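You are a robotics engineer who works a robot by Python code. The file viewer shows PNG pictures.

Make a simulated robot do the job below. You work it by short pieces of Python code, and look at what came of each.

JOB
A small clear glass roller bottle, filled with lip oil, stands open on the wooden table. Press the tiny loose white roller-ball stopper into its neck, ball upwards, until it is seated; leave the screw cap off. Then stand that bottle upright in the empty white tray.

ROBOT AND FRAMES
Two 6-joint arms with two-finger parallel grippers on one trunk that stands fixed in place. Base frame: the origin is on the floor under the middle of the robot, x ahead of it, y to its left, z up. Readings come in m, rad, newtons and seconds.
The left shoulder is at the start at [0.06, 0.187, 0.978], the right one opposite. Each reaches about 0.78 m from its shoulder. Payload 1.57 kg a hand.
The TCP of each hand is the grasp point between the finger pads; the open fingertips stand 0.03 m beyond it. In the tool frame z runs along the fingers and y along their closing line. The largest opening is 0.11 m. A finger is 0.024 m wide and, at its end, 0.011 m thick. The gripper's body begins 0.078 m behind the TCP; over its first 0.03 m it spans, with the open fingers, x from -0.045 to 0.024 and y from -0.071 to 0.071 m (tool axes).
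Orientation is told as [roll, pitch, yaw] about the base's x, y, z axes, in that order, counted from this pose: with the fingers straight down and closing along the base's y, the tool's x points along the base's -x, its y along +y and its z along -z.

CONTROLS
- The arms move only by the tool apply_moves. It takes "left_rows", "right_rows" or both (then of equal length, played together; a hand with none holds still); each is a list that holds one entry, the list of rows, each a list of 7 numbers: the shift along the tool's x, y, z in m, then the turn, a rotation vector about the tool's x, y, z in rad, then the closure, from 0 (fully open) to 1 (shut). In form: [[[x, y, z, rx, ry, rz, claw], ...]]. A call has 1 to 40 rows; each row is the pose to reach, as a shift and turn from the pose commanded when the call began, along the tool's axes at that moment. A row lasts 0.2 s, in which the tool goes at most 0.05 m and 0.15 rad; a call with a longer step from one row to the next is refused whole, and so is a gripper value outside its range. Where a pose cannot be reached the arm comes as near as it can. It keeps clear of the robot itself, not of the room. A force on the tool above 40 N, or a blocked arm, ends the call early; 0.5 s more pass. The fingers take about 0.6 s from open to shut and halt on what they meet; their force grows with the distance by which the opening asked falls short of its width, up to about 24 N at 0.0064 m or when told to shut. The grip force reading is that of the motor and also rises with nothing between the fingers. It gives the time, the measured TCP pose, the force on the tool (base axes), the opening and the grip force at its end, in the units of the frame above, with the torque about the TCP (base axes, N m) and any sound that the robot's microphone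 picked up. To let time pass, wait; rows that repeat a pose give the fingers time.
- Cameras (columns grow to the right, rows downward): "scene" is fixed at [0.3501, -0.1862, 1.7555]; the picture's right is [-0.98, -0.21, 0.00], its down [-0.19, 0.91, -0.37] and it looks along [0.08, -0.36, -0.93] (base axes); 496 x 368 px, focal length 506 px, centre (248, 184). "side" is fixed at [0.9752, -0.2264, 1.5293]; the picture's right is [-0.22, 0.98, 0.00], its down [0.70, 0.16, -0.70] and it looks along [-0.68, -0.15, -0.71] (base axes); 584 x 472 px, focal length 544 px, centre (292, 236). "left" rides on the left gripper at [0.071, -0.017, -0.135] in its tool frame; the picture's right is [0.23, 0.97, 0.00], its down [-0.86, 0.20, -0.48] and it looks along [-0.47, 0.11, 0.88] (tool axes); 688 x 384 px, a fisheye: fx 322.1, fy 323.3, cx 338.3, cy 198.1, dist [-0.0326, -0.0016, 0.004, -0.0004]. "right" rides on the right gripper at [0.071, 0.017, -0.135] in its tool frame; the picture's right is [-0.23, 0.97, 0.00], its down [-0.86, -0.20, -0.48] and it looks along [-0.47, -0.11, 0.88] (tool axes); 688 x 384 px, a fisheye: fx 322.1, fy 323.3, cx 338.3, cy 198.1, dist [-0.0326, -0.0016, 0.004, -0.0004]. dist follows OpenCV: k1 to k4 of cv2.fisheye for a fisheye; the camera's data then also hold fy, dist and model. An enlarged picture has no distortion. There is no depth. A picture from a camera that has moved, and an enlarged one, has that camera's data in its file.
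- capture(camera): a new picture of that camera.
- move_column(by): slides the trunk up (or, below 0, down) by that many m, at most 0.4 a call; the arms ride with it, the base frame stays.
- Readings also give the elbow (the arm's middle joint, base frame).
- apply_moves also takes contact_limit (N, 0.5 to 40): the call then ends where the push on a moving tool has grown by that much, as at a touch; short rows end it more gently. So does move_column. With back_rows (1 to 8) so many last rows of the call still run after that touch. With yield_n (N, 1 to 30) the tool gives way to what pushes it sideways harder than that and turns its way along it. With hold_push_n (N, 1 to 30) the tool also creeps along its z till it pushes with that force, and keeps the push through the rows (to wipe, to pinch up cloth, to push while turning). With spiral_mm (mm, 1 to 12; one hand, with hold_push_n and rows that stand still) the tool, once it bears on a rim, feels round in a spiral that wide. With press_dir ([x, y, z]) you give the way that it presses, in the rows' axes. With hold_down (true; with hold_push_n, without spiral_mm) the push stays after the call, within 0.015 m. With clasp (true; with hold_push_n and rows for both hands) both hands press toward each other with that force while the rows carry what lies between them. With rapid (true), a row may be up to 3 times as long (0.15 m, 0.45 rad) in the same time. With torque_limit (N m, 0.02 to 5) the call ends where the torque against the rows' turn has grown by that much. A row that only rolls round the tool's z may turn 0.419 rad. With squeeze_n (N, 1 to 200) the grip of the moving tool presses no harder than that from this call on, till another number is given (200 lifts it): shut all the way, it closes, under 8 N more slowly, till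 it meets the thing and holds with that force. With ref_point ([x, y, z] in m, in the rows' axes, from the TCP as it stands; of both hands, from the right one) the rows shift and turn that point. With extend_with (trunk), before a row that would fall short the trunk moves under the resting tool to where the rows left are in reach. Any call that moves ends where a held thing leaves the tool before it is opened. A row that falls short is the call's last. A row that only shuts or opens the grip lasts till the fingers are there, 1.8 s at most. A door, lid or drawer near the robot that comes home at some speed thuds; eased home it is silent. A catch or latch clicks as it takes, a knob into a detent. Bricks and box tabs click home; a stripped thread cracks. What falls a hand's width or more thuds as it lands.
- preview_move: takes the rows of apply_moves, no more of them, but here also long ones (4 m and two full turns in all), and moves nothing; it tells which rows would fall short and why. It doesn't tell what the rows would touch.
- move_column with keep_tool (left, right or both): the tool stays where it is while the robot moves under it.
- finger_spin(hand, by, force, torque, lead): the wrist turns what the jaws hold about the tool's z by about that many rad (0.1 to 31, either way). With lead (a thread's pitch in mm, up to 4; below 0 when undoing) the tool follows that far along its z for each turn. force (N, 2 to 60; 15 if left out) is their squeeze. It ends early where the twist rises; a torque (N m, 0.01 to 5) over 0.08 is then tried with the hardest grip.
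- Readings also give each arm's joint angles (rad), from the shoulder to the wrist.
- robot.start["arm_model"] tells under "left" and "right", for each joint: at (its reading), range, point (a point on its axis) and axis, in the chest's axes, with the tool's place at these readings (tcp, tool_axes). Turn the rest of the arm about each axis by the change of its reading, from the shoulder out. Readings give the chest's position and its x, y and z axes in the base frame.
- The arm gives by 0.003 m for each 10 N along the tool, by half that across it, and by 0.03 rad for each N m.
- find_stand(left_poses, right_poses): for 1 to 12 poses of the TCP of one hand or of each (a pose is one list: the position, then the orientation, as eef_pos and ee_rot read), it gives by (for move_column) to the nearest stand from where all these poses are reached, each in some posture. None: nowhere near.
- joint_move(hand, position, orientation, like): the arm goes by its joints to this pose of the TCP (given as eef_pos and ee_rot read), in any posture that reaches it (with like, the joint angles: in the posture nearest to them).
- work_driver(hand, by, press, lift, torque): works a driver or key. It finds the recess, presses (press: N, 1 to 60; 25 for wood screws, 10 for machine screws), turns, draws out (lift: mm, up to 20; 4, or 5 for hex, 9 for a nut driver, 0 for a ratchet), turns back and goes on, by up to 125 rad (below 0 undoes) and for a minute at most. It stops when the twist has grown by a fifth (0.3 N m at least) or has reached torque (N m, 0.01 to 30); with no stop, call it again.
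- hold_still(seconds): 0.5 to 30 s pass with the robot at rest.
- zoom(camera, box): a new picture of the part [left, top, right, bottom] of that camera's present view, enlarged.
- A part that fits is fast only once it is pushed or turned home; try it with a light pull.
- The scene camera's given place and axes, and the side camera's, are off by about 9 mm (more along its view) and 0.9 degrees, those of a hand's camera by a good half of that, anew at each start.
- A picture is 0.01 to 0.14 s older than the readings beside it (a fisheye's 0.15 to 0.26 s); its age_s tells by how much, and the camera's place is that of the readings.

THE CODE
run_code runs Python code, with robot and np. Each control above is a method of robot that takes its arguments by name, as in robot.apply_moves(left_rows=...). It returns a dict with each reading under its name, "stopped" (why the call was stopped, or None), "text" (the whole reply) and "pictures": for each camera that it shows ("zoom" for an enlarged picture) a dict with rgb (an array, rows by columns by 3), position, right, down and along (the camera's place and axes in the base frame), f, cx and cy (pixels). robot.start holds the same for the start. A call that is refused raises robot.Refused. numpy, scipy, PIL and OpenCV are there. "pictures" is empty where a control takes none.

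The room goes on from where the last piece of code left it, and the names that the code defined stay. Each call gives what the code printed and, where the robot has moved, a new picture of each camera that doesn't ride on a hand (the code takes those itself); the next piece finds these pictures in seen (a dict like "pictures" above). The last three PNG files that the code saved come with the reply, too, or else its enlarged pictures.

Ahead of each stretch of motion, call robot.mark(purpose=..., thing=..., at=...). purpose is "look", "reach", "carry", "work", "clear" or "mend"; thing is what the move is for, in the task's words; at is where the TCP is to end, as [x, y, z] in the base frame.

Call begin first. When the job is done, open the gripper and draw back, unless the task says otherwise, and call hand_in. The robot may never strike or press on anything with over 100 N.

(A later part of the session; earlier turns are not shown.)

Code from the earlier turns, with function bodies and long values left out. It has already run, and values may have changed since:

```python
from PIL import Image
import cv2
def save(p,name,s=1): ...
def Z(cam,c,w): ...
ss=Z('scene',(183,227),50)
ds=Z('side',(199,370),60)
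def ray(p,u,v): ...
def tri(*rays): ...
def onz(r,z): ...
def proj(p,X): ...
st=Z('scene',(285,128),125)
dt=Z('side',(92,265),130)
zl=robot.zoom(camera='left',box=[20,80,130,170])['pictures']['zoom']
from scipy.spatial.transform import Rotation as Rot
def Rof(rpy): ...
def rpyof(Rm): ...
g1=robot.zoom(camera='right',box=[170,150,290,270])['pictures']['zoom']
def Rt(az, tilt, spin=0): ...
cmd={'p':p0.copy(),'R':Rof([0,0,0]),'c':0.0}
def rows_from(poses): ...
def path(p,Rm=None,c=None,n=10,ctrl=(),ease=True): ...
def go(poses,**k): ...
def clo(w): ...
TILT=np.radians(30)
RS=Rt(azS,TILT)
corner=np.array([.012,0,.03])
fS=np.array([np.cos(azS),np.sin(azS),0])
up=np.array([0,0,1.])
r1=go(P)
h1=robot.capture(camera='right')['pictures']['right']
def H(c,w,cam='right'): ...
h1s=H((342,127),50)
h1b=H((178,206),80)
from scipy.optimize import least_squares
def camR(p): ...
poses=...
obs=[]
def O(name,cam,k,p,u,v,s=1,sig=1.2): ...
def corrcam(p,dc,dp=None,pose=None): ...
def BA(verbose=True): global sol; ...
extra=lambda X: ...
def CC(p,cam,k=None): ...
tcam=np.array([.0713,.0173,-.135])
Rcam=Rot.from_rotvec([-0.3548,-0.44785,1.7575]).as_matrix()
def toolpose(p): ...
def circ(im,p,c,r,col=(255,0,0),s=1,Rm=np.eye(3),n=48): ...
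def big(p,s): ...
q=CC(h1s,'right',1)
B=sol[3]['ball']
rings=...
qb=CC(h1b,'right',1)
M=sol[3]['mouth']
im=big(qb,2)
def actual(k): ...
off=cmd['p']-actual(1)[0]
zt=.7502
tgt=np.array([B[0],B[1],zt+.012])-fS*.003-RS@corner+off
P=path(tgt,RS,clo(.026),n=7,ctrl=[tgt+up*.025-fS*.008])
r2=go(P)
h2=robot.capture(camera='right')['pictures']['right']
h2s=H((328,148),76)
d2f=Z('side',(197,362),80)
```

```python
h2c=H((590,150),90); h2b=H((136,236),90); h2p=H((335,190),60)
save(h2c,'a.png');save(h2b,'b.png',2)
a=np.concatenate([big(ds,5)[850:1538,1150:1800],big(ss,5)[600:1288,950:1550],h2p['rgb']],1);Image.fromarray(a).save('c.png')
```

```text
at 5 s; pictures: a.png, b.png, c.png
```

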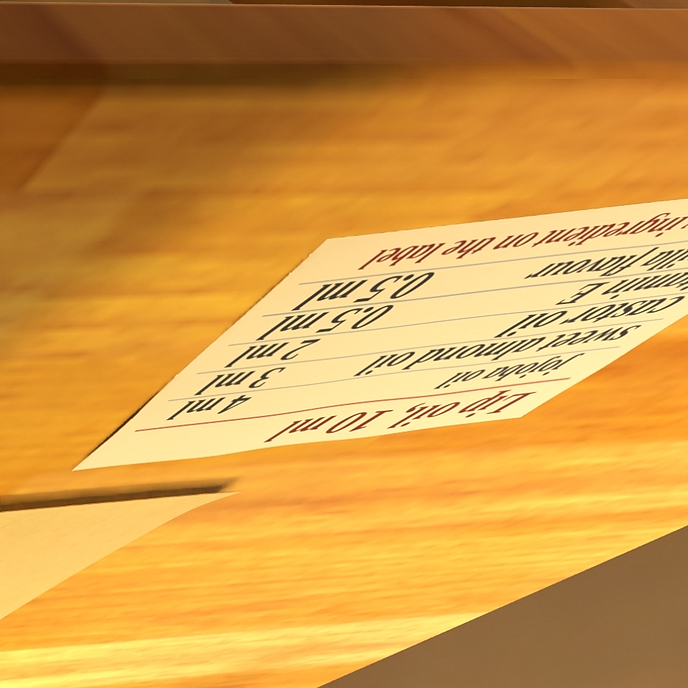

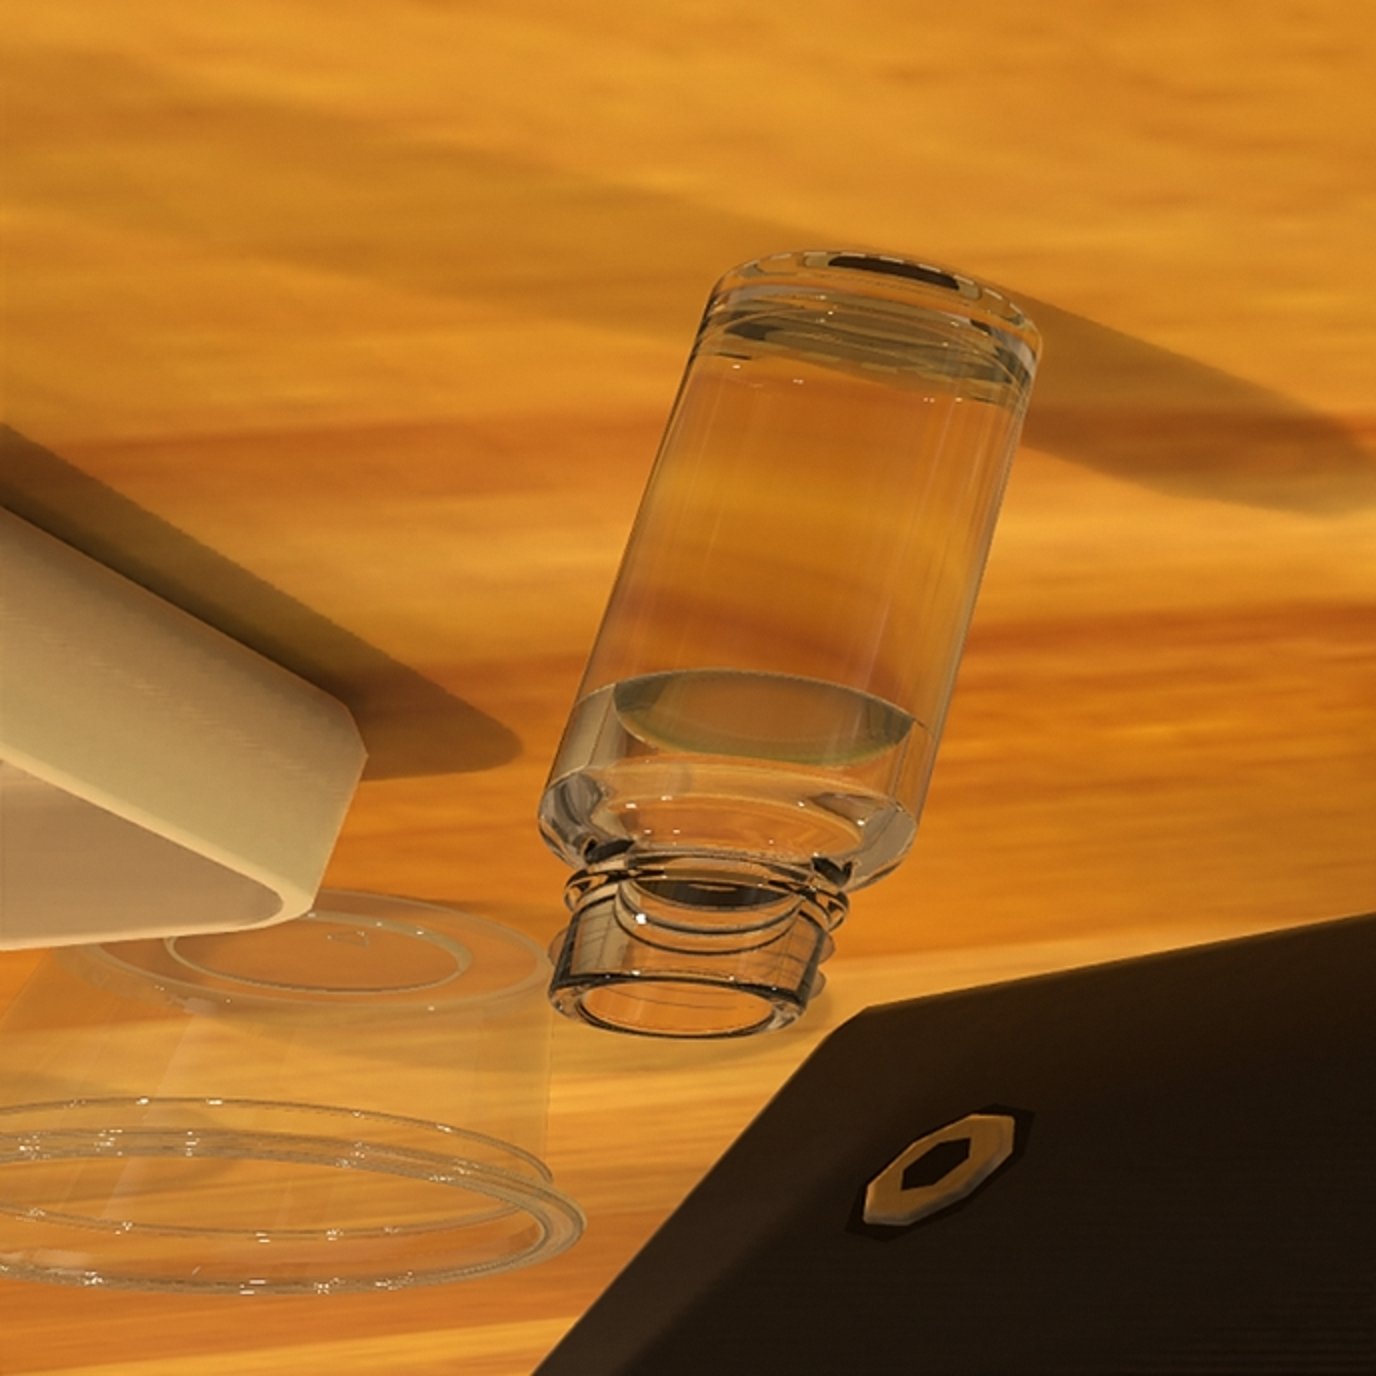

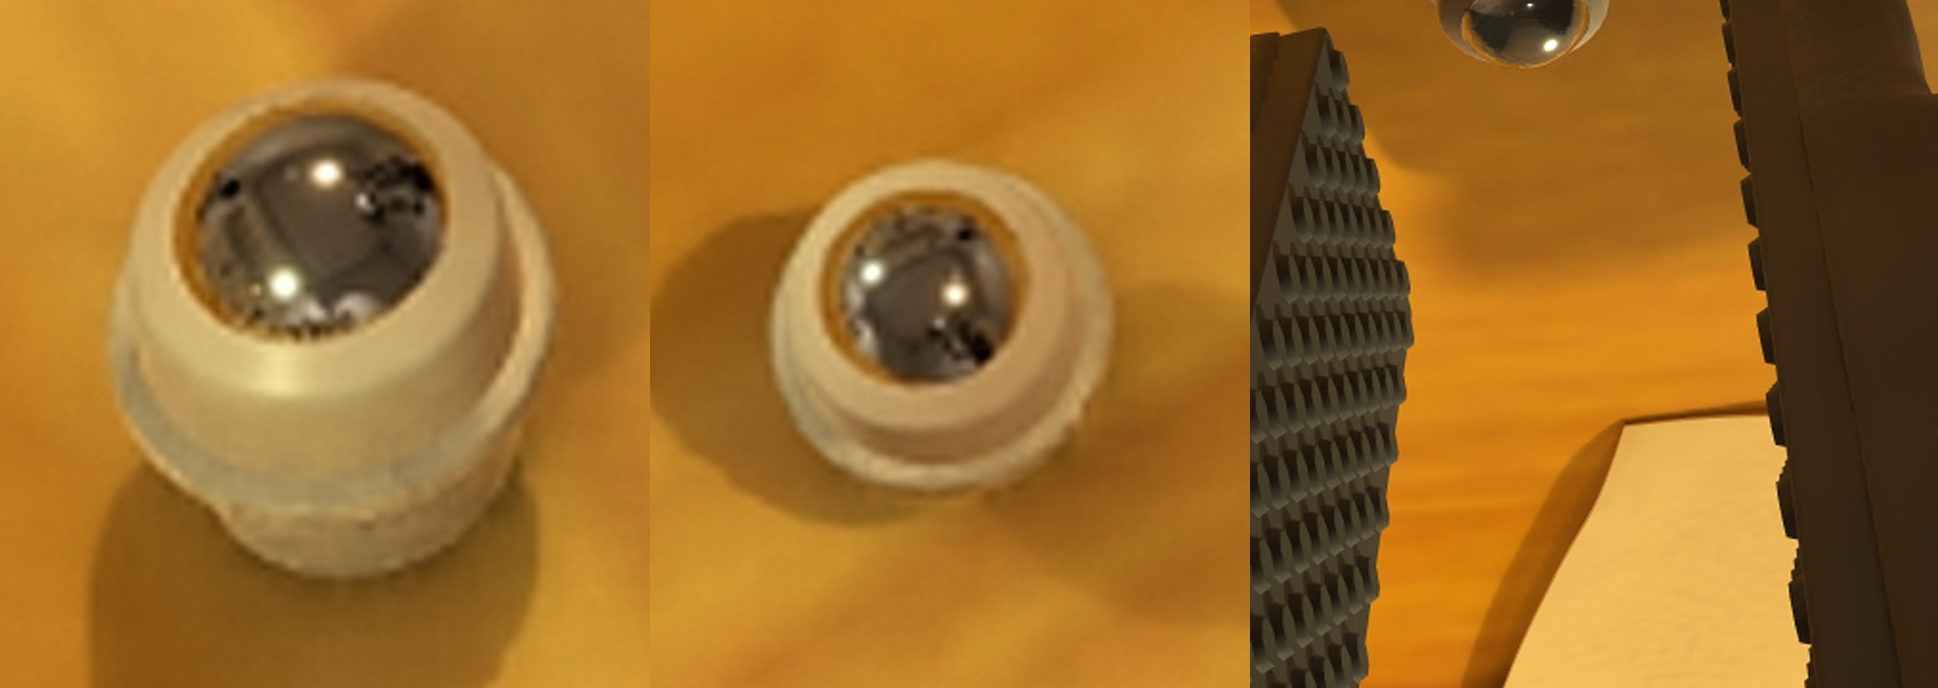

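```python
obs[:]=[o for o in obs if o[0]!='ball']
poses[1]=toolpose(h1)+(0.041,); poses[2]=toolpose(h2)+(0.0272,)
print(poses[2][0],rpyof(poses[2][1]))
O('lip','side',None,ds,311+1150,219.5+850,5,sig=.8);O('lip','scene',None,ss,274+950,287.5+600,5,sig=.8);O('lip','right',1,h1s,414+980,680+920,4);O('lip','right',2,h2s,669.5,735,2);O('lip','left','L',zl,575,457)
O('mouth','right',2,h2b,677,1006,2,sig=2);O('pap1','right',2,h2p,1624-1250,425)
O('c1','right',2,h2c,72,470);O('c2','right',2,h2c,327,239);O('c4','right',2,h2c,522,416);O('pap2','right',2,h2c,241,491,sig=3)
O((2,1,-1),'right',2,h2s,272,744,2);O((2,1,1),'right',2,h2s,1060,570,2)
O((2,-1,-1),'side',None,d2f,400,534,2);O((2,1,-1),'side',None,d2f,555,471,2);O((2,-1,1),'side',None,d2f,573,693,2)
BA()
def rel(k,X,f):
    p,Rm=actual(k); c=p+Rm@[sol[2][0],0,sol[2][2]]; d=X-c; return c,np.array([d@f,d@np.cross(up,f),d[2]])
print(rel(2,sol[3]['lip'],fS), cmd['p']-actual(2)[0])
```

```text
[ 0.5527 -0.4563  0.7953] [ 0.0051 -0.5266 -0.5272]
cost 28.96664019754988
{'scene': array([-0.0047, -0.0061, -0.0146,  0.0024, -0.0051,  0.019 ]), 'side': array([ 0.0065,  0.0008,  0.0001, -0.0007,  0.0059,  0.0063]), 'left': array([-0.0021, -0.0002, -0.0035,  0.0026, -0.0014, -0.0009]), 'right': array([ 0.0026,  0.0043, -0.005 , -0.005 ,  0.0058, -0.0008])}
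{0: array([-0.0004,  0.0004,  0.0005, -0.0013, -0.0002, -0.0001]), 1: array([ 0.0005, -0.0007, -0.0005,  0.0003, -0.0009, -0.0005]), 'L': array([ 0.    , -0.0005, -0.0001, -0.0006,  0.0003, -0.0001]), 2: array([-0.0002,  0.0008,  0.0001,  0.0004,  0.0003,  0.0013])}
[0.0117 0.0006 0.0302]
c1 [ 0.7589 -0.3323  0.7504] [0.0012 0.0006 0.001 ]
c2 [ 0.6999 -0.2844  0.7503] [0.001  0.0006 0.001 ]
c3 [ 0.7801 -0.1853  0.7503] [0.0013 0.0009 0.001 ]
c4 [ 0.8398 -0.2334  0.7505] [0.0014 0.0009 0.0011]
d1 [ 0.37   -0.9799  0.7704] [0.0012 0.0025 0.0016]
d2 [ 0.353  -0.9627  0.7705] [0.0012 0.0024 0.0016]
d3 [ 0.3104 -1.0051  0.7703] [0.0013 0.0026 0.0016]
d4 [ 0.327  -1.0215  0.7703] [0.0013 0.0027 0.0016]
lip [ 0.5593 -0.46    0.7643] [0.0004 0.0004 0.0005]
mouth [ 0.4993 -0.613   0.8072] [0.0005 0.0006 0.0006]
pap1 [ 0.6239 -0.5047  0.7511] [0.0005 0.0005 0.0007]
pap2 [ 0.811  -0.2966  0.7531] [0.0014 0.0008 0.0013]
tc [ 0.0436 -0.891   0.7476] [0.0027 0.004  0.0043]
(array([ 0.5569, -0.4579,  0.7634]), array([ 0.0031, -0.0006,  0.0009])) [ 0.0016 -0.0018 -0.0016]
at 5 s; pictures: none, as the robot has not moved
```

```python
lS=np.cross(up,fS)
r3=go(path(cmd['p']+fS*.0013-lS*.0005-up*.0047,c=clo(.019),n=3))
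h3s=H((328,148),76); d3f=Z('side',(197,362),80)
save(h3s,'a.png',2);save(d3f,'b.png',2)
print(toolpose(h3s)[0]-poses[2][0])
```

```text
stopped None
cmd [ 0.555  -0.4584  0.7891] [-0.     -0.5236 -0.5236]
time_s: 6.4
right_eef_pos: [0.5531, -0.4557, 0.7887]
right_ee_rot: [0.005, -0.522, -0.527]
right_wrist_force: [1.3, 0.3, -0.2]
right_ft_torque: [0.02, 0.02, -0.03]
right_width: 0.0192
right_grip_force: 0.1
right_joint angles: [0.494, 0.822, 0.0, 1.497, -0.04, 0.3, 0.066]
right_elbow: [0.2616, -0.2983, 1.1461]
right joints allow a turn about the tool's z of: [2.967, -3.142]
trunk travel left (down, up): [-0.506, 0.484]
chest position: [0.0021, -0.0014, 0.9778]
[ 0.0014 -0.0004 -0.0062]
at 6 s; pictures: scene, side, a.png, b.png
```

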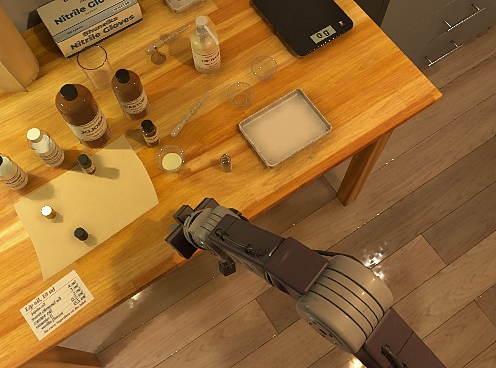

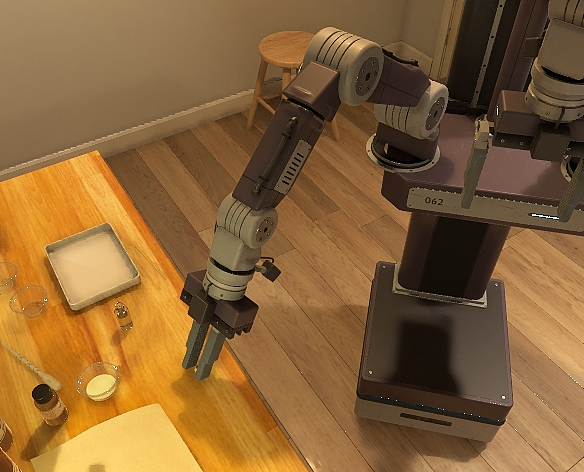

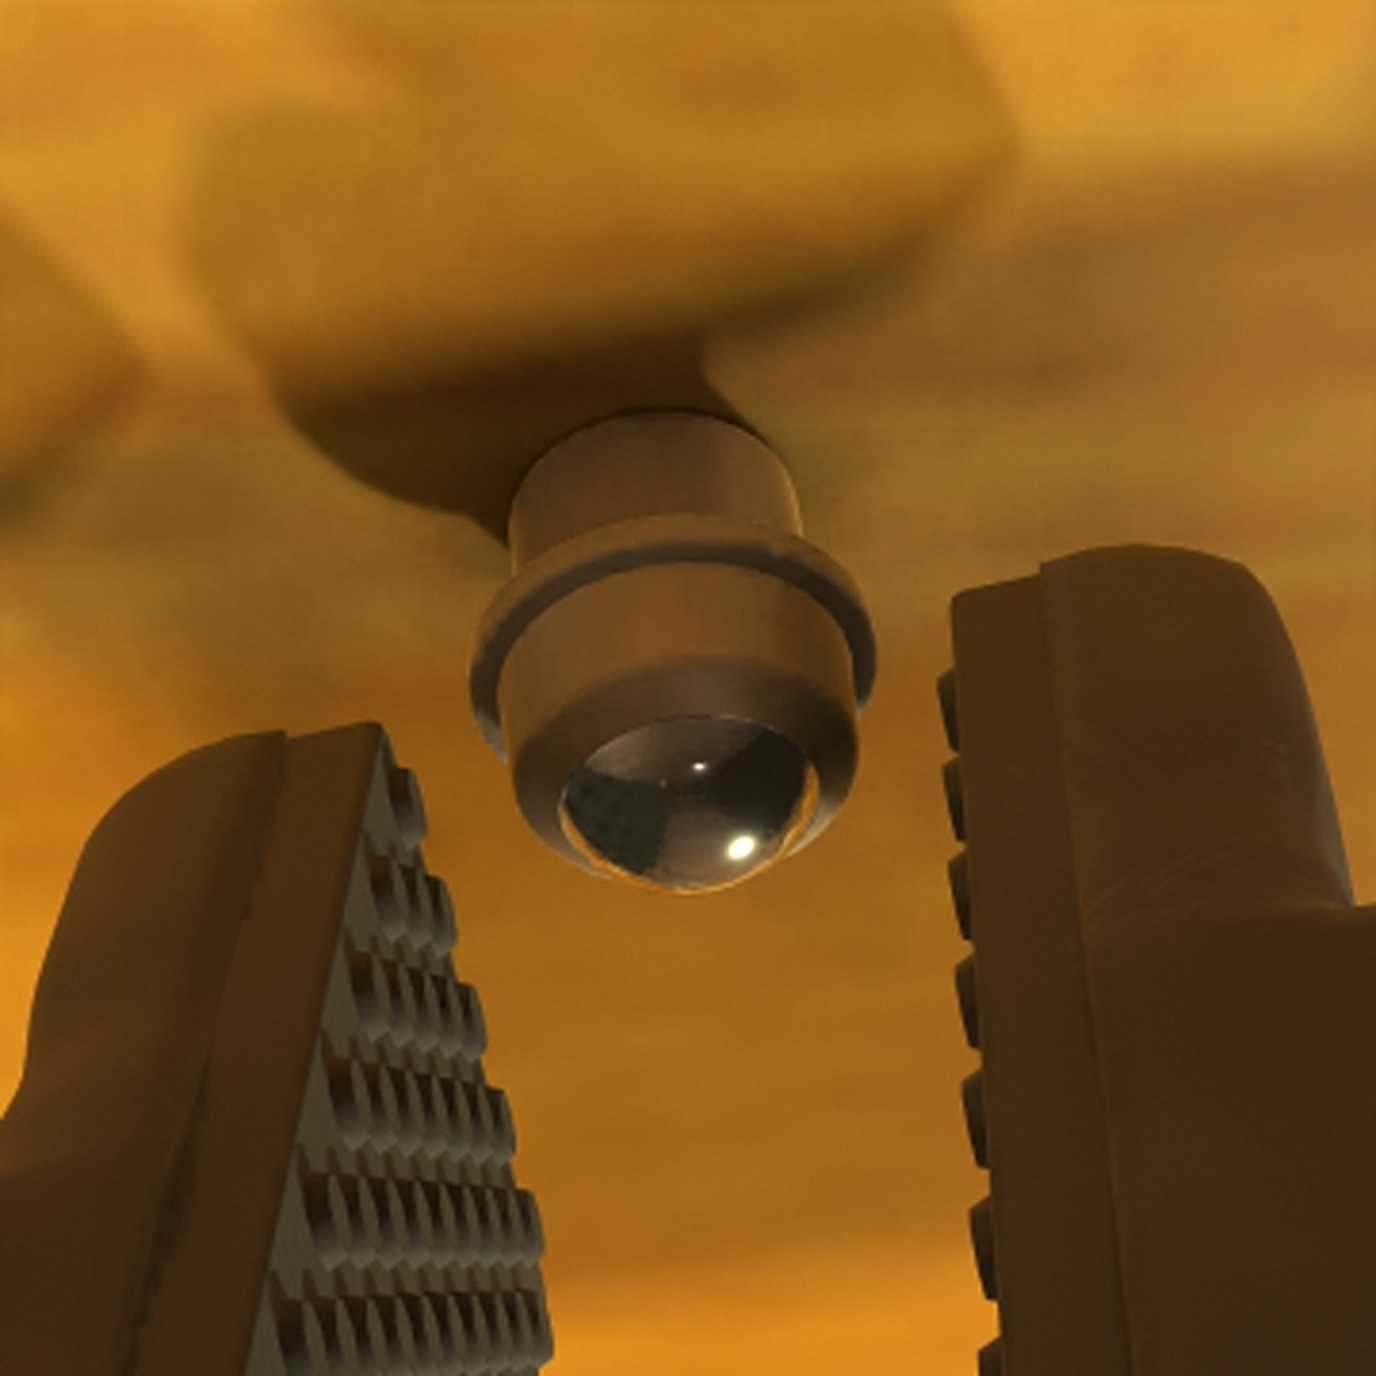

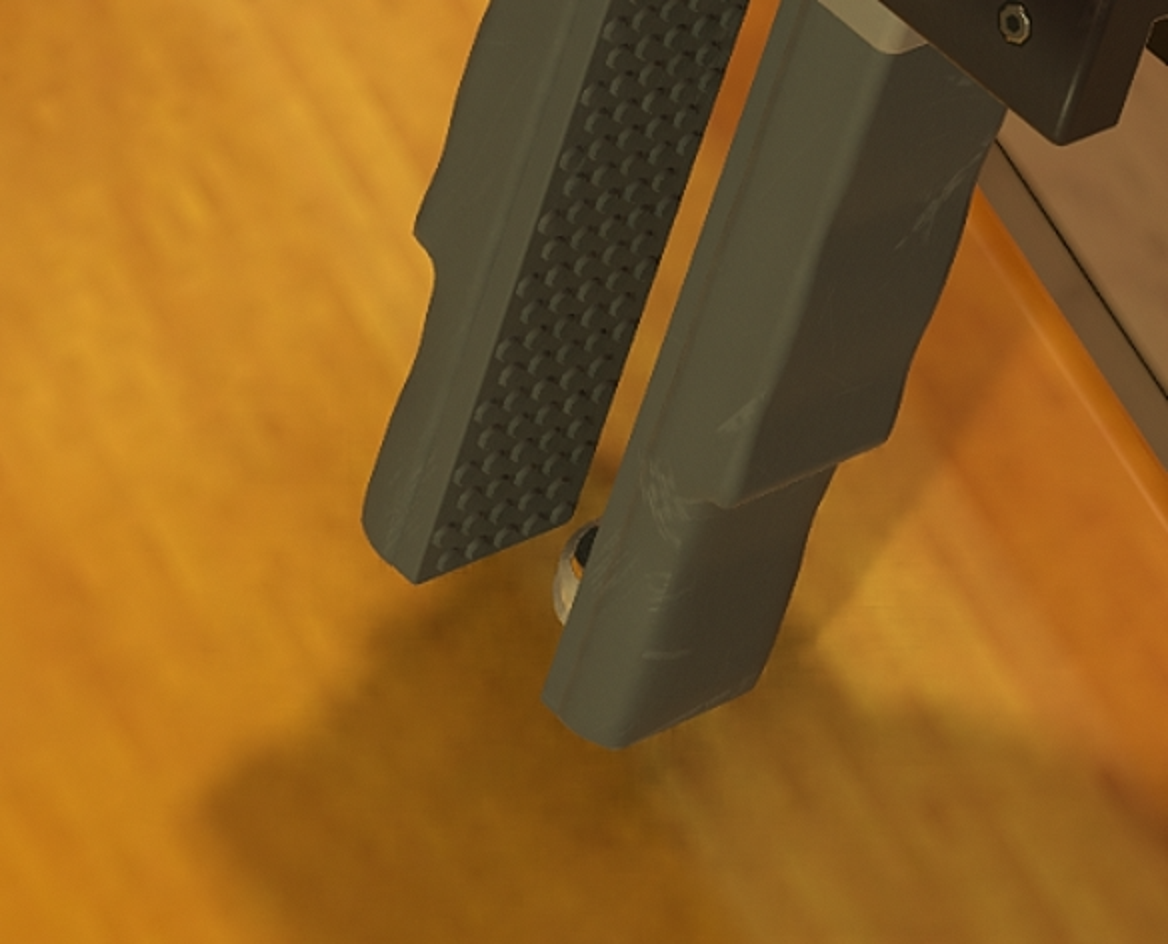

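```python
def avgpose(p,r,w=None):
    a,Ra=toolpose(p); b=np.array(r['right_eef_pos']);Rb=Rof(r['right_ee_rot'])
    return (a+b)/2,Rot.from_matrix([Ra,Rb]).mean().as_matrix(),(r['right_width'] if w is None else w)
def fixcam(p,k):
    Rc=poses[k][1]@Rcam;q=dict(p);q.update(position=poses[k][0]+poses[k][1]@tcam,right=Rc[:,0],down=Rc[:,1],along=Rc[:,2]);return q
poses[0]=avgpose(g1,robot.start,.11);poses[1]=avgpose(h1,r1);poses[2]=avgpose(h2,r2);poses[3]=avgpose(h3s,r3)
O('lip','right',3,h3s,689.5,799,2);O((3,1,-1),'right',3,h3s,382,721,2);O((3,1,1),'right',3,h3s,949,594,2)
O((3,-1,-1),'side',None,d3f,417,584,2);O((3,1,-1),'side',None,d3f,572,522,2);O((3,-1,1),'side',None,d3f,541,699,2)
def refix(): obs[:]=[(o[0],o[1],o[2],fixcam(o[3],o[2]))+o[4:] if o[1]=='right' else o for o in obs]
refix();BA()
def CC(p,cam,k=None): return corrcam(fixcam(p,k) if cam=='right' else p,sol[0][cam],sol[1].get(k),poses.get(k))
for k in (2,3): print(rel(k,sol[3]['lip'],fS))
print(cmd['p']-actual(3)[0])
```

```text
cost 35.32464672420807
('lip', 'side', None) [1.5777 1.1821]
{'scene': array([-0.0054, -0.0064, -0.0153,  0.0019, -0.0045,  0.0179]), 'side': array([ 0.0061,  0.0021, -0.0008,  0.0006,  0.0063,  0.0045]), 'left': array([-0.002 , -0.0003, -0.0032,  0.0032, -0.0008, -0.001 ]), 'right': array([ 0.0025,  0.005 , -0.0052, -0.0018,  0.0066, -0.0007])}
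{0: array([-0.0001,  0.0003,  0.0001, -0.0006, -0.0001, -0.0004]), 1: array([ 0.0003, -0.0002, -0.0011,  0.0002,  0.0003, -0.0002]), 'L': array([-0.    , -0.0003, -0.    , -0.0003,  0.0004,  0.    ]), 2: array([-0.0004,  0.0007,  0.    ,  0.    ,  0.    ,  0.001 ]), 3: array([ 0.0002, -0.0004,  0.001 , -0.0002, -0.0001,  0.0005])}
[0.0116 0.0006 0.0301]
c1 [ 0.759  -0.3317  0.7494] [0.0011 0.0006 0.001 ]
c2 [ 0.7001 -0.2838  0.7494] [0.001  0.0006 0.0009]
c3 [ 0.7803 -0.1844  0.7495] [0.0013 0.0009 0.001 ]
c4 [ 0.8399 -0.2326  0.7495] [0.0014 0.0008 0.001 ]
d1 [ 0.3703 -0.9814  0.7683] [0.0012 0.0024 0.0016]
d2 [ 0.3532 -0.9642  0.7683] [0.0011 0.0024 0.0016]
d3 [ 0.3106 -1.0069  0.7682] [0.0012 0.0026 0.0016]
d4 [ 0.3272 -1.0232  0.7682] [0.0012 0.0026 0.0016]
lip [ 0.5594 -0.4597  0.7633] [0.0003 0.0003 0.0005]
mouth [ 0.4995 -0.6132  0.806 ] [0.0004 0.0005 0.0006]
pap1 [ 0.6241 -0.5044  0.7498] [0.0005 0.0004 0.0006]
pap2 [ 0.8113 -0.2959  0.752 ] [0.0014 0.0008 0.0012]
tc [ 0.0432 -0.8918  0.747 ] [0.0027 0.004  0.0043]
(array([ 0.5571, -0.4577,  0.7624]), array([ 0.003 , -0.0006,  0.0009]))
(array([ 0.5582, -0.459 ,  0.7579]), array([ 0.0015, -0.    ,  0.0054]))
[ 0.0012 -0.0018 -0.0008]
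at 6 s; pictures: none, as the robot has not moved
```

```python
r4=go(path(cmd['p'],c=1,n=1),squeeze_n=7.5)
h4s=H((328,148),76); d4f=Z('side',(197,362),80)
save(h4s,'a.png',2);save(d4f,'b.png',2)
```

```text
stopped None
cmd [ 0.555  -0.4584  0.7891] [-0.     -0.5236 -0.5236]
time_s: 7.1
right_eef_pos: [0.5535, -0.4578, 0.7878]
right_ee_rot: [-0.001, -0.523, -0.523]
right_wrist_force: [-0.5, -0.7, 0.8]
right_mean force: [-0.09, 0.18, 0.14]
right_ft_torque: [0.01, -0.04, -0.01]
right_width: 0.0133
right_grip_force: 6.5
right_joint angles: [0.492, 0.824, 0.0, 1.496, -0.052, 0.297, 0.077]
right_elbow: [0.2656, -0.2991, 1.1479]
right joints allow a turn about the tool's z of: [2.967, -3.142]
trunk travel left (down, up): [-0.506, 0.484]
chest position: [0.0019, -0.0013, 0.9778]
at 7 s; pictures: scene, side, a.png, b.png
```

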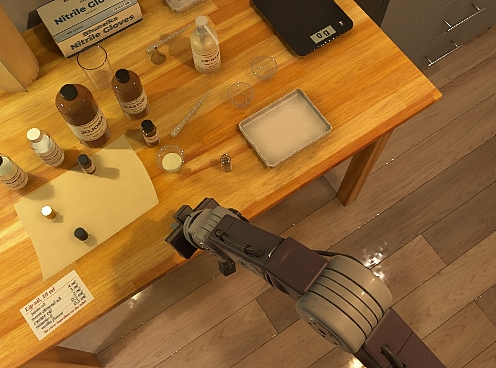

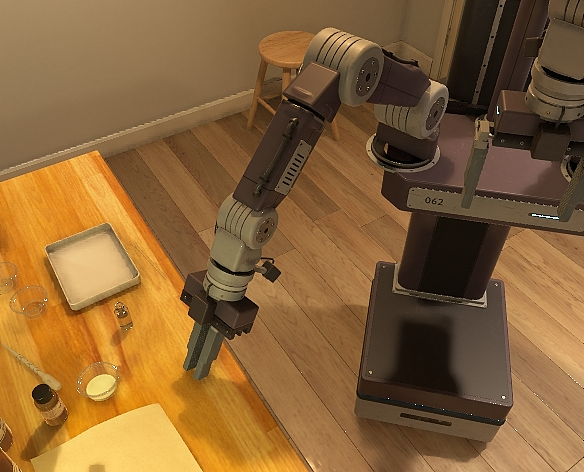

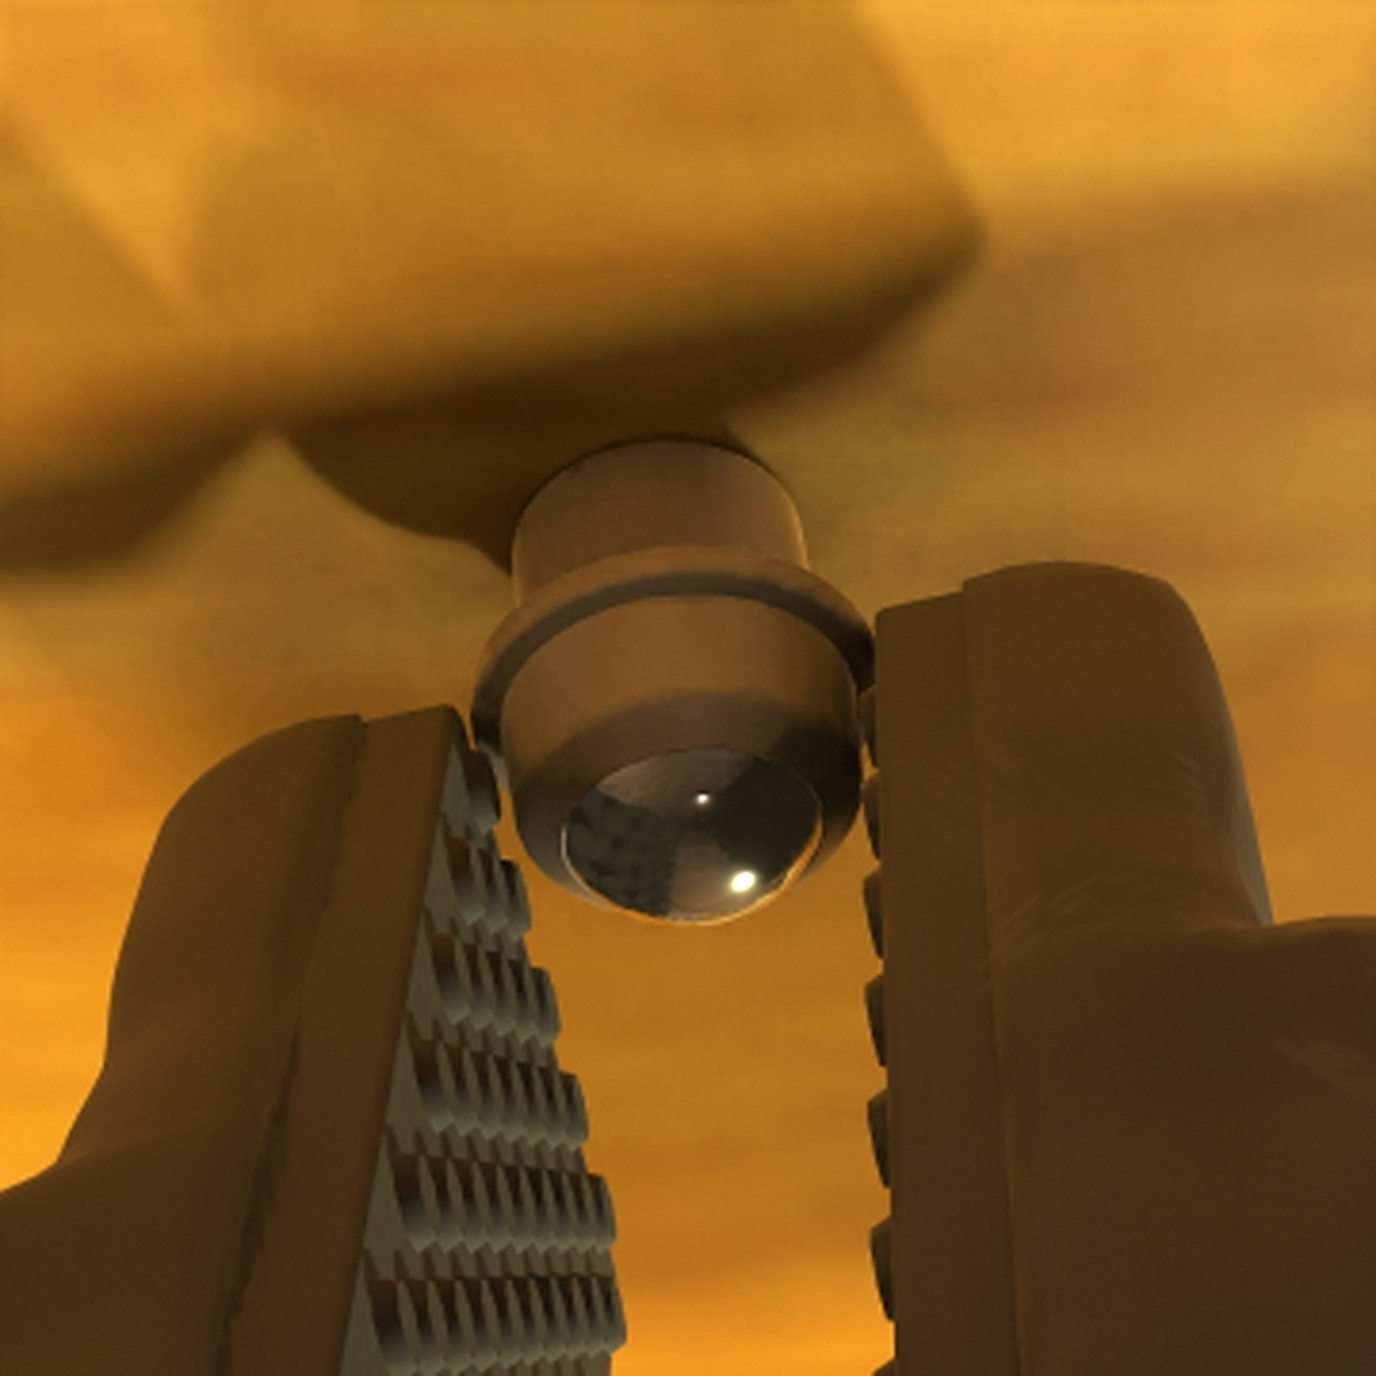

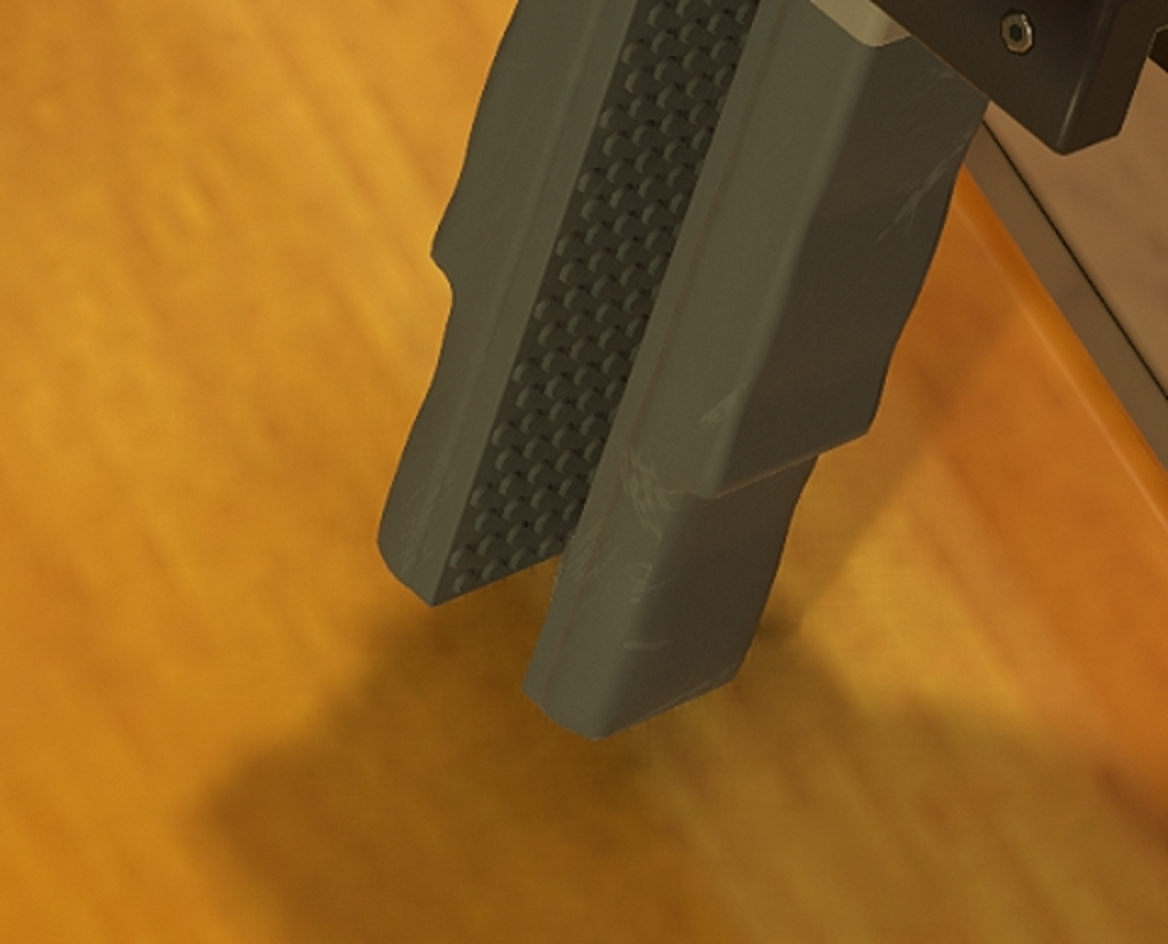

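```python
r5=go(path(cmd['p'],c=1,n=1),squeeze_n=18)
h5s=H((328,148),76); d5f=Z('side',(197,362),80)
save(h5s,'a.png',2);save(d5f,'b.png',2)
```

```text
stopped None
cmd [ 0.555  -0.4584  0.7891] [-0.     -0.5236 -0.5236]
time_s: 7.4
right_eef_pos: [0.5536, -0.4579, 0.7878]
right_ee_rot: [0.0, -0.521, -0.524]
right_wrist_force: [0.2, -0.1, 0.6]
right_mean force: [0.43, -0.42, 0.93]
right_ft_torque: [0.01, -0.01, -0.03]
right_width: 0.0124
right_grip_force: 15.6
right_joint angles: [0.492, 0.826, 0.0, 1.494, -0.051, 0.298, 0.075]
right_elbow: [0.2656, -0.2991, 1.1479]
right joints allow a turn about the tool's z of: [2.967, -3.142]
trunk travel left (down, up): [-0.506, 0.484]
chest position: [0.0019, -0.0013, 0.9778]
at 7 s; pictures: scene, side, a.png, b.png
```

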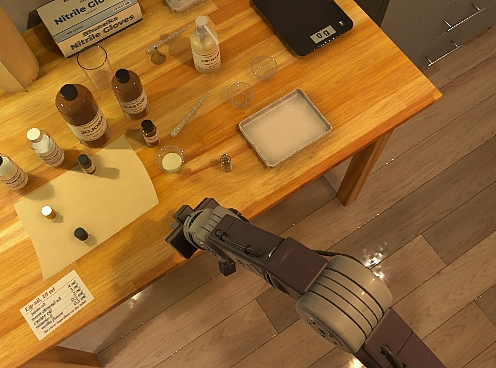

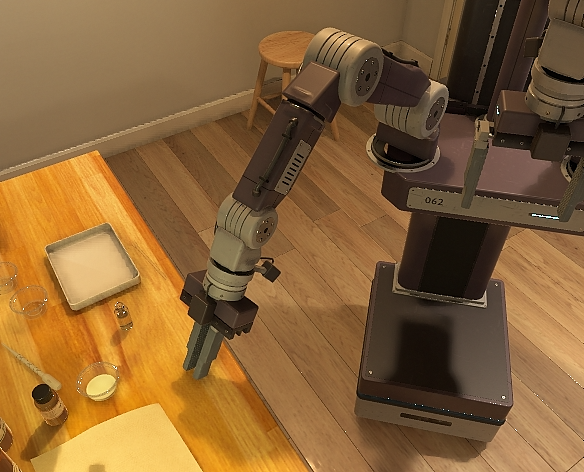

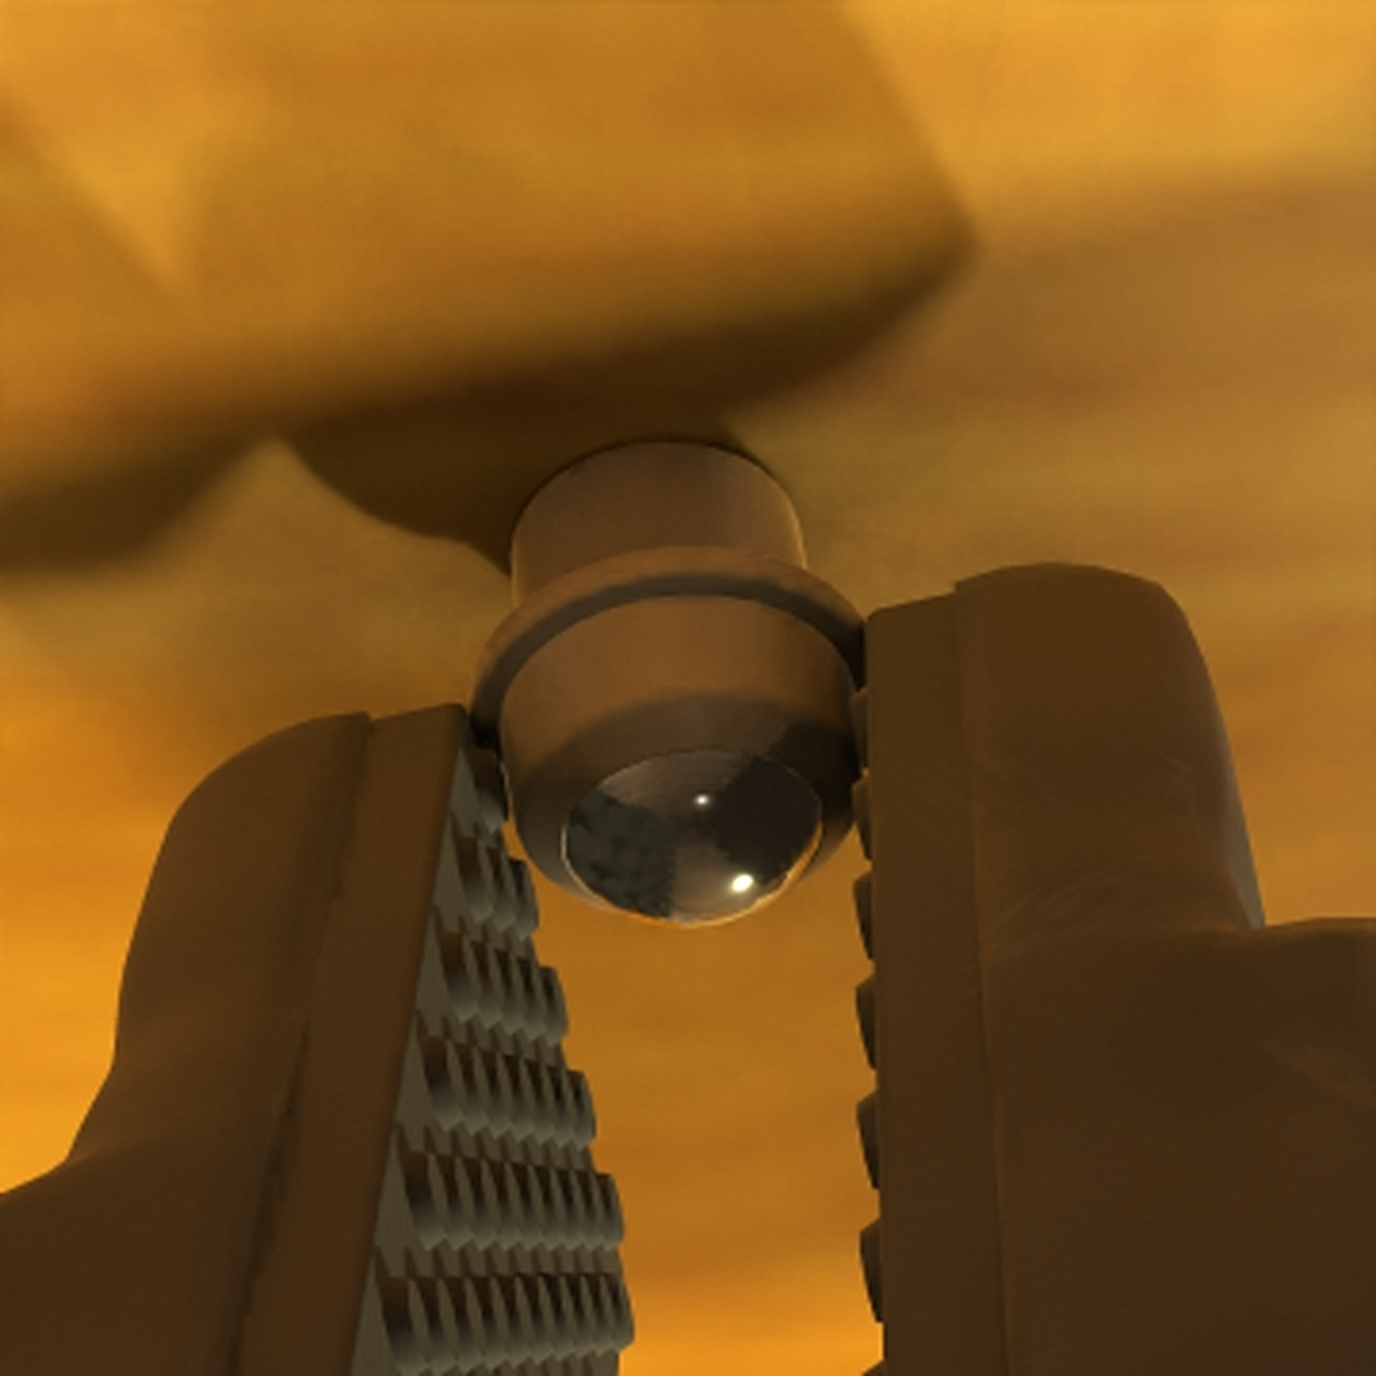

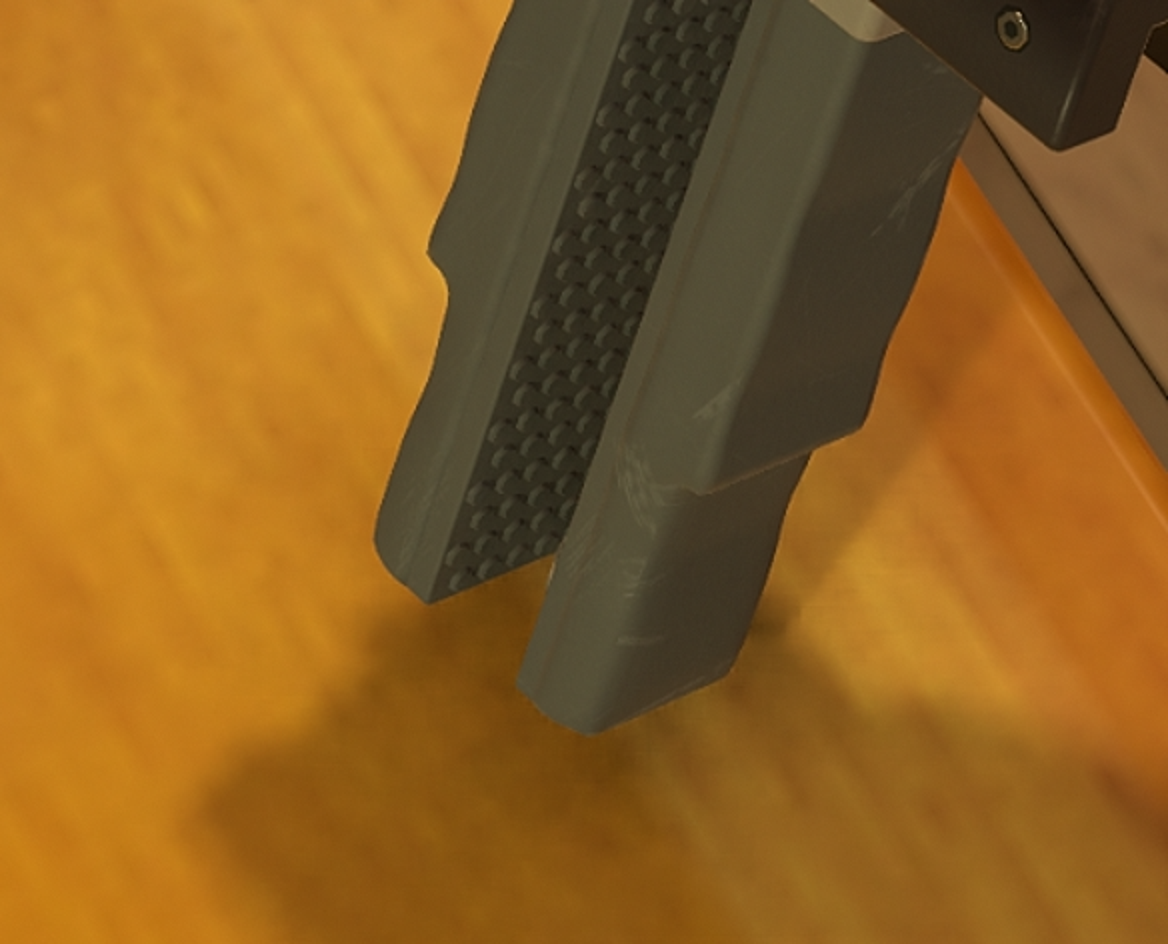

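```python
poses[5]=avgpose(h5s,r5)
O('lip','right',5,h5s,692,832,2,sig=2);O((5,1,-1),'right',5,h5s,465,703,2);O((5,1,1),'right',5,h5s,865,614,2)
O((5,-1,-1),'side',None,d5f,428,604,2);O((5,-1,1),'side',None,d5f,516,687,2)
refix();BA()
print(rel(5,sol[3]['lip'],fS)); off=cmd['p']-actual(5)[0]; print(off)
p5,R5=actual(5); baseT=R5.T@(sol[3]['lip']-up*.014-p5); axT=R5.T@up; print(baseT,axT)
M=sol[3]['mouth'].copy(); azB=np.radians(-44); RB=Rt(azB,TILT); fB=np.array([np.cos(azB),np.sin(azB),0]); lB=np.cross(up,fB)
tgt=M+up*.007-RB@baseT+off
P=path(tgt,RB,1,n=13,ctrl=[cmd['p']+up*.085,tgt+up*.035])
P.append(P[-1])
print(robot.preview_move(right_rows=[rows_from(P)])['text'])
for p,Rm,c in P: print(p-off+Rm@baseT-M)
```

```text
cost 54.562142370088374
('lip', 'side', None) [1.5274 1.0233]
((2, 1, 1), 'right', 2) [ 1.8978 -0.3428]
((3, 1, -1), 'right', 3) [-1.4461  0.0601]
((3, 1, 1), 'right', 3) [1.4238 0.0075]
((3, -1, -1), 'side', None) [-1.7197 -0.566 ]
((3, 1, -1), 'side', None) [-0.9887 -1.4516]
((5, 1, -1), 'right', 5) [ 2.7416 -1.0284]
((5, 1, 1), 'right', 5) [-3.1233  0.4345]
((5, -1, -1), 'side', None) [1.5896 1.9884]
{'scene': array([-0.0053, -0.0066, -0.0171,  0.0018, -0.0045,  0.0176]), 'side': array([ 0.0066,  0.003 , -0.0015,  0.0016,  0.0057,  0.0043]), 'left': array([-0.0016, -0.0003, -0.0038,  0.0033, -0.0009, -0.001 ]), 'right': array([ 0.0025,  0.0051, -0.0057, -0.0017,  0.0065, -0.0007])}
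{0: array([-0.0002,  0.0002,  0.0002, -0.0006, -0.    , -0.0006]), 1: array([ 0.0004, -0.0004, -0.0012,  0.0001,  0.0001,  0.0001]), 'L': array([-0.    , -0.0002, -0.    , -0.0003,  0.0004,  0.0001]), 2: array([-0.0003,  0.0006, -0.0001,  0.0002,  0.    ,  0.0011]), 3: array([ 0.0003, -0.0005,  0.0008, -0.0002, -0.0002,  0.0005]), 5: array([-0.0001,  0.0003,  0.0002, -0.    , -0.0003, -0.0007])}
[0.0117 0.0008 0.0302]
c1 [ 0.7593 -0.3315  0.7494] [0.0011 0.0006 0.0009]
c2 [ 0.7003 -0.2835  0.7494] [0.001  0.0005 0.0009]
c3 [ 0.7806 -0.184   0.7494] [0.0013 0.0008 0.001 ]
c4 [ 0.8404 -0.2322  0.7494] [0.0014 0.0008 0.001 ]
d1 [ 0.3701 -0.9825  0.7682] [0.0011 0.0024 0.0016]
d2 [ 0.353  -0.9653  0.7683] [0.0011 0.0024 0.0016]
d3 [ 0.3103 -1.008   0.7682] [0.0012 0.0026 0.0016]
d4 [ 0.3269 -1.0244  0.7682] [0.0012 0.0026 0.0016]
lip [ 0.5595 -0.4599  0.7631] [0.0003 0.0003 0.0005]
mouth [ 0.4995 -0.6136  0.8059] [0.0004 0.0005 0.0006]
pap1 [ 0.6243 -0.5046  0.7497] [0.0004 0.0004 0.0006]
pap2 [ 0.8117 -0.2956  0.7519] [0.0014 0.0007 0.0012]
tc [ 0.0424 -0.893   0.7468] [0.0027 0.004  0.0043]
(array([ 0.5583, -0.4595,  0.7563]), array([0.0012, 0.0002, 0.0069]))
[ 0.0009 -0.0014  0.0008]
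[0.0142 0.0002 0.037 ] [-0.4988  0.0002 -0.8667]
every row is in reach
[ 0.06    0.1535 -0.0526]
[ 0.0593  0.1518 -0.0414]
[ 0.057   0.1459 -0.0262]
[ 0.0522  0.1336 -0.0099]
[0.0447 0.1144 0.0049]
[0.0352 0.09   0.0162]
[0.0249 0.0636 0.0229]
[0.0154 0.0392 0.0249]
[0.0079 0.0201 0.023 ]
[0.0031 0.0078 0.0185]
[0.0008 0.0019 0.0131]
[0.0001 0.0001 0.0087]
[0.    0.    0.007]
[0.    0.    0.007]
at 7 s; pictures: scene, side
```

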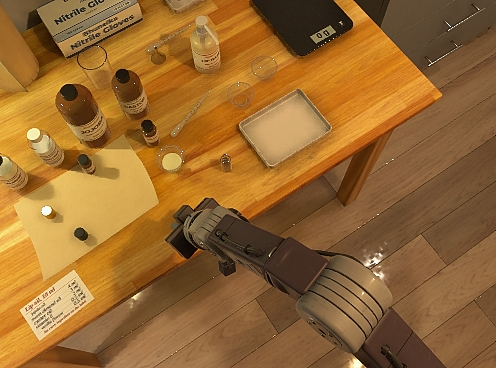

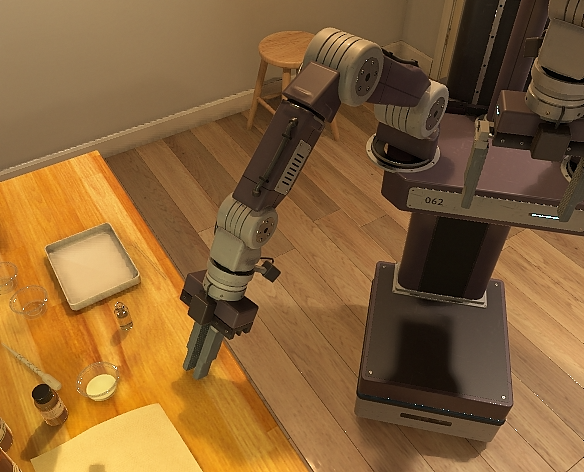

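```python
robot.mark(purpose='carry',thing='white roller-ball stopper',at=[float(a) for a in tgt-up*.007])
r6=go(P)
h6=robot.capture(camera='right')['pictures']['right']
h6s=H((326,132),76); h6b=H((322,112),130); d6f=Z('side',(118,305),80); s6=Z('scene',(226,162),60); l6=H((40,112),40,'left')
save(h6s,'a.png',2);save(d6f,'b.png',2);save(l6,'c.png',2)
```

```text
stopped None
cmd [ 0.4958 -0.6108  0.8529] [ 0.     -0.5236 -0.7679]
time_s: 10.3
right_eef_pos: [0.4936, -0.6103, 0.8539]
right_ee_rot: [-0.002, -0.526, -0.766]
right_wrist_force: [0.4, -0.8, -0.4]
right_ft_torque: [0.03, 0.0, -0.01]
right_width: 0.0124
right_grip_force: 16.0
right_joint angles: [0.77, 0.866, 0.0, 1.127, 0.0, 0.621, -0.003]
right_elbow: [0.233, -0.3563, 1.1388]
right joints allow a turn about the tool's z of: [2.967, -2.967]
trunk travel left (down, up): [-0.506, 0.484]
chest position: [0.0008, -0.0018, 0.9778]
at 10 s; pictures: scene, side, a.png, b.png, c.png
```

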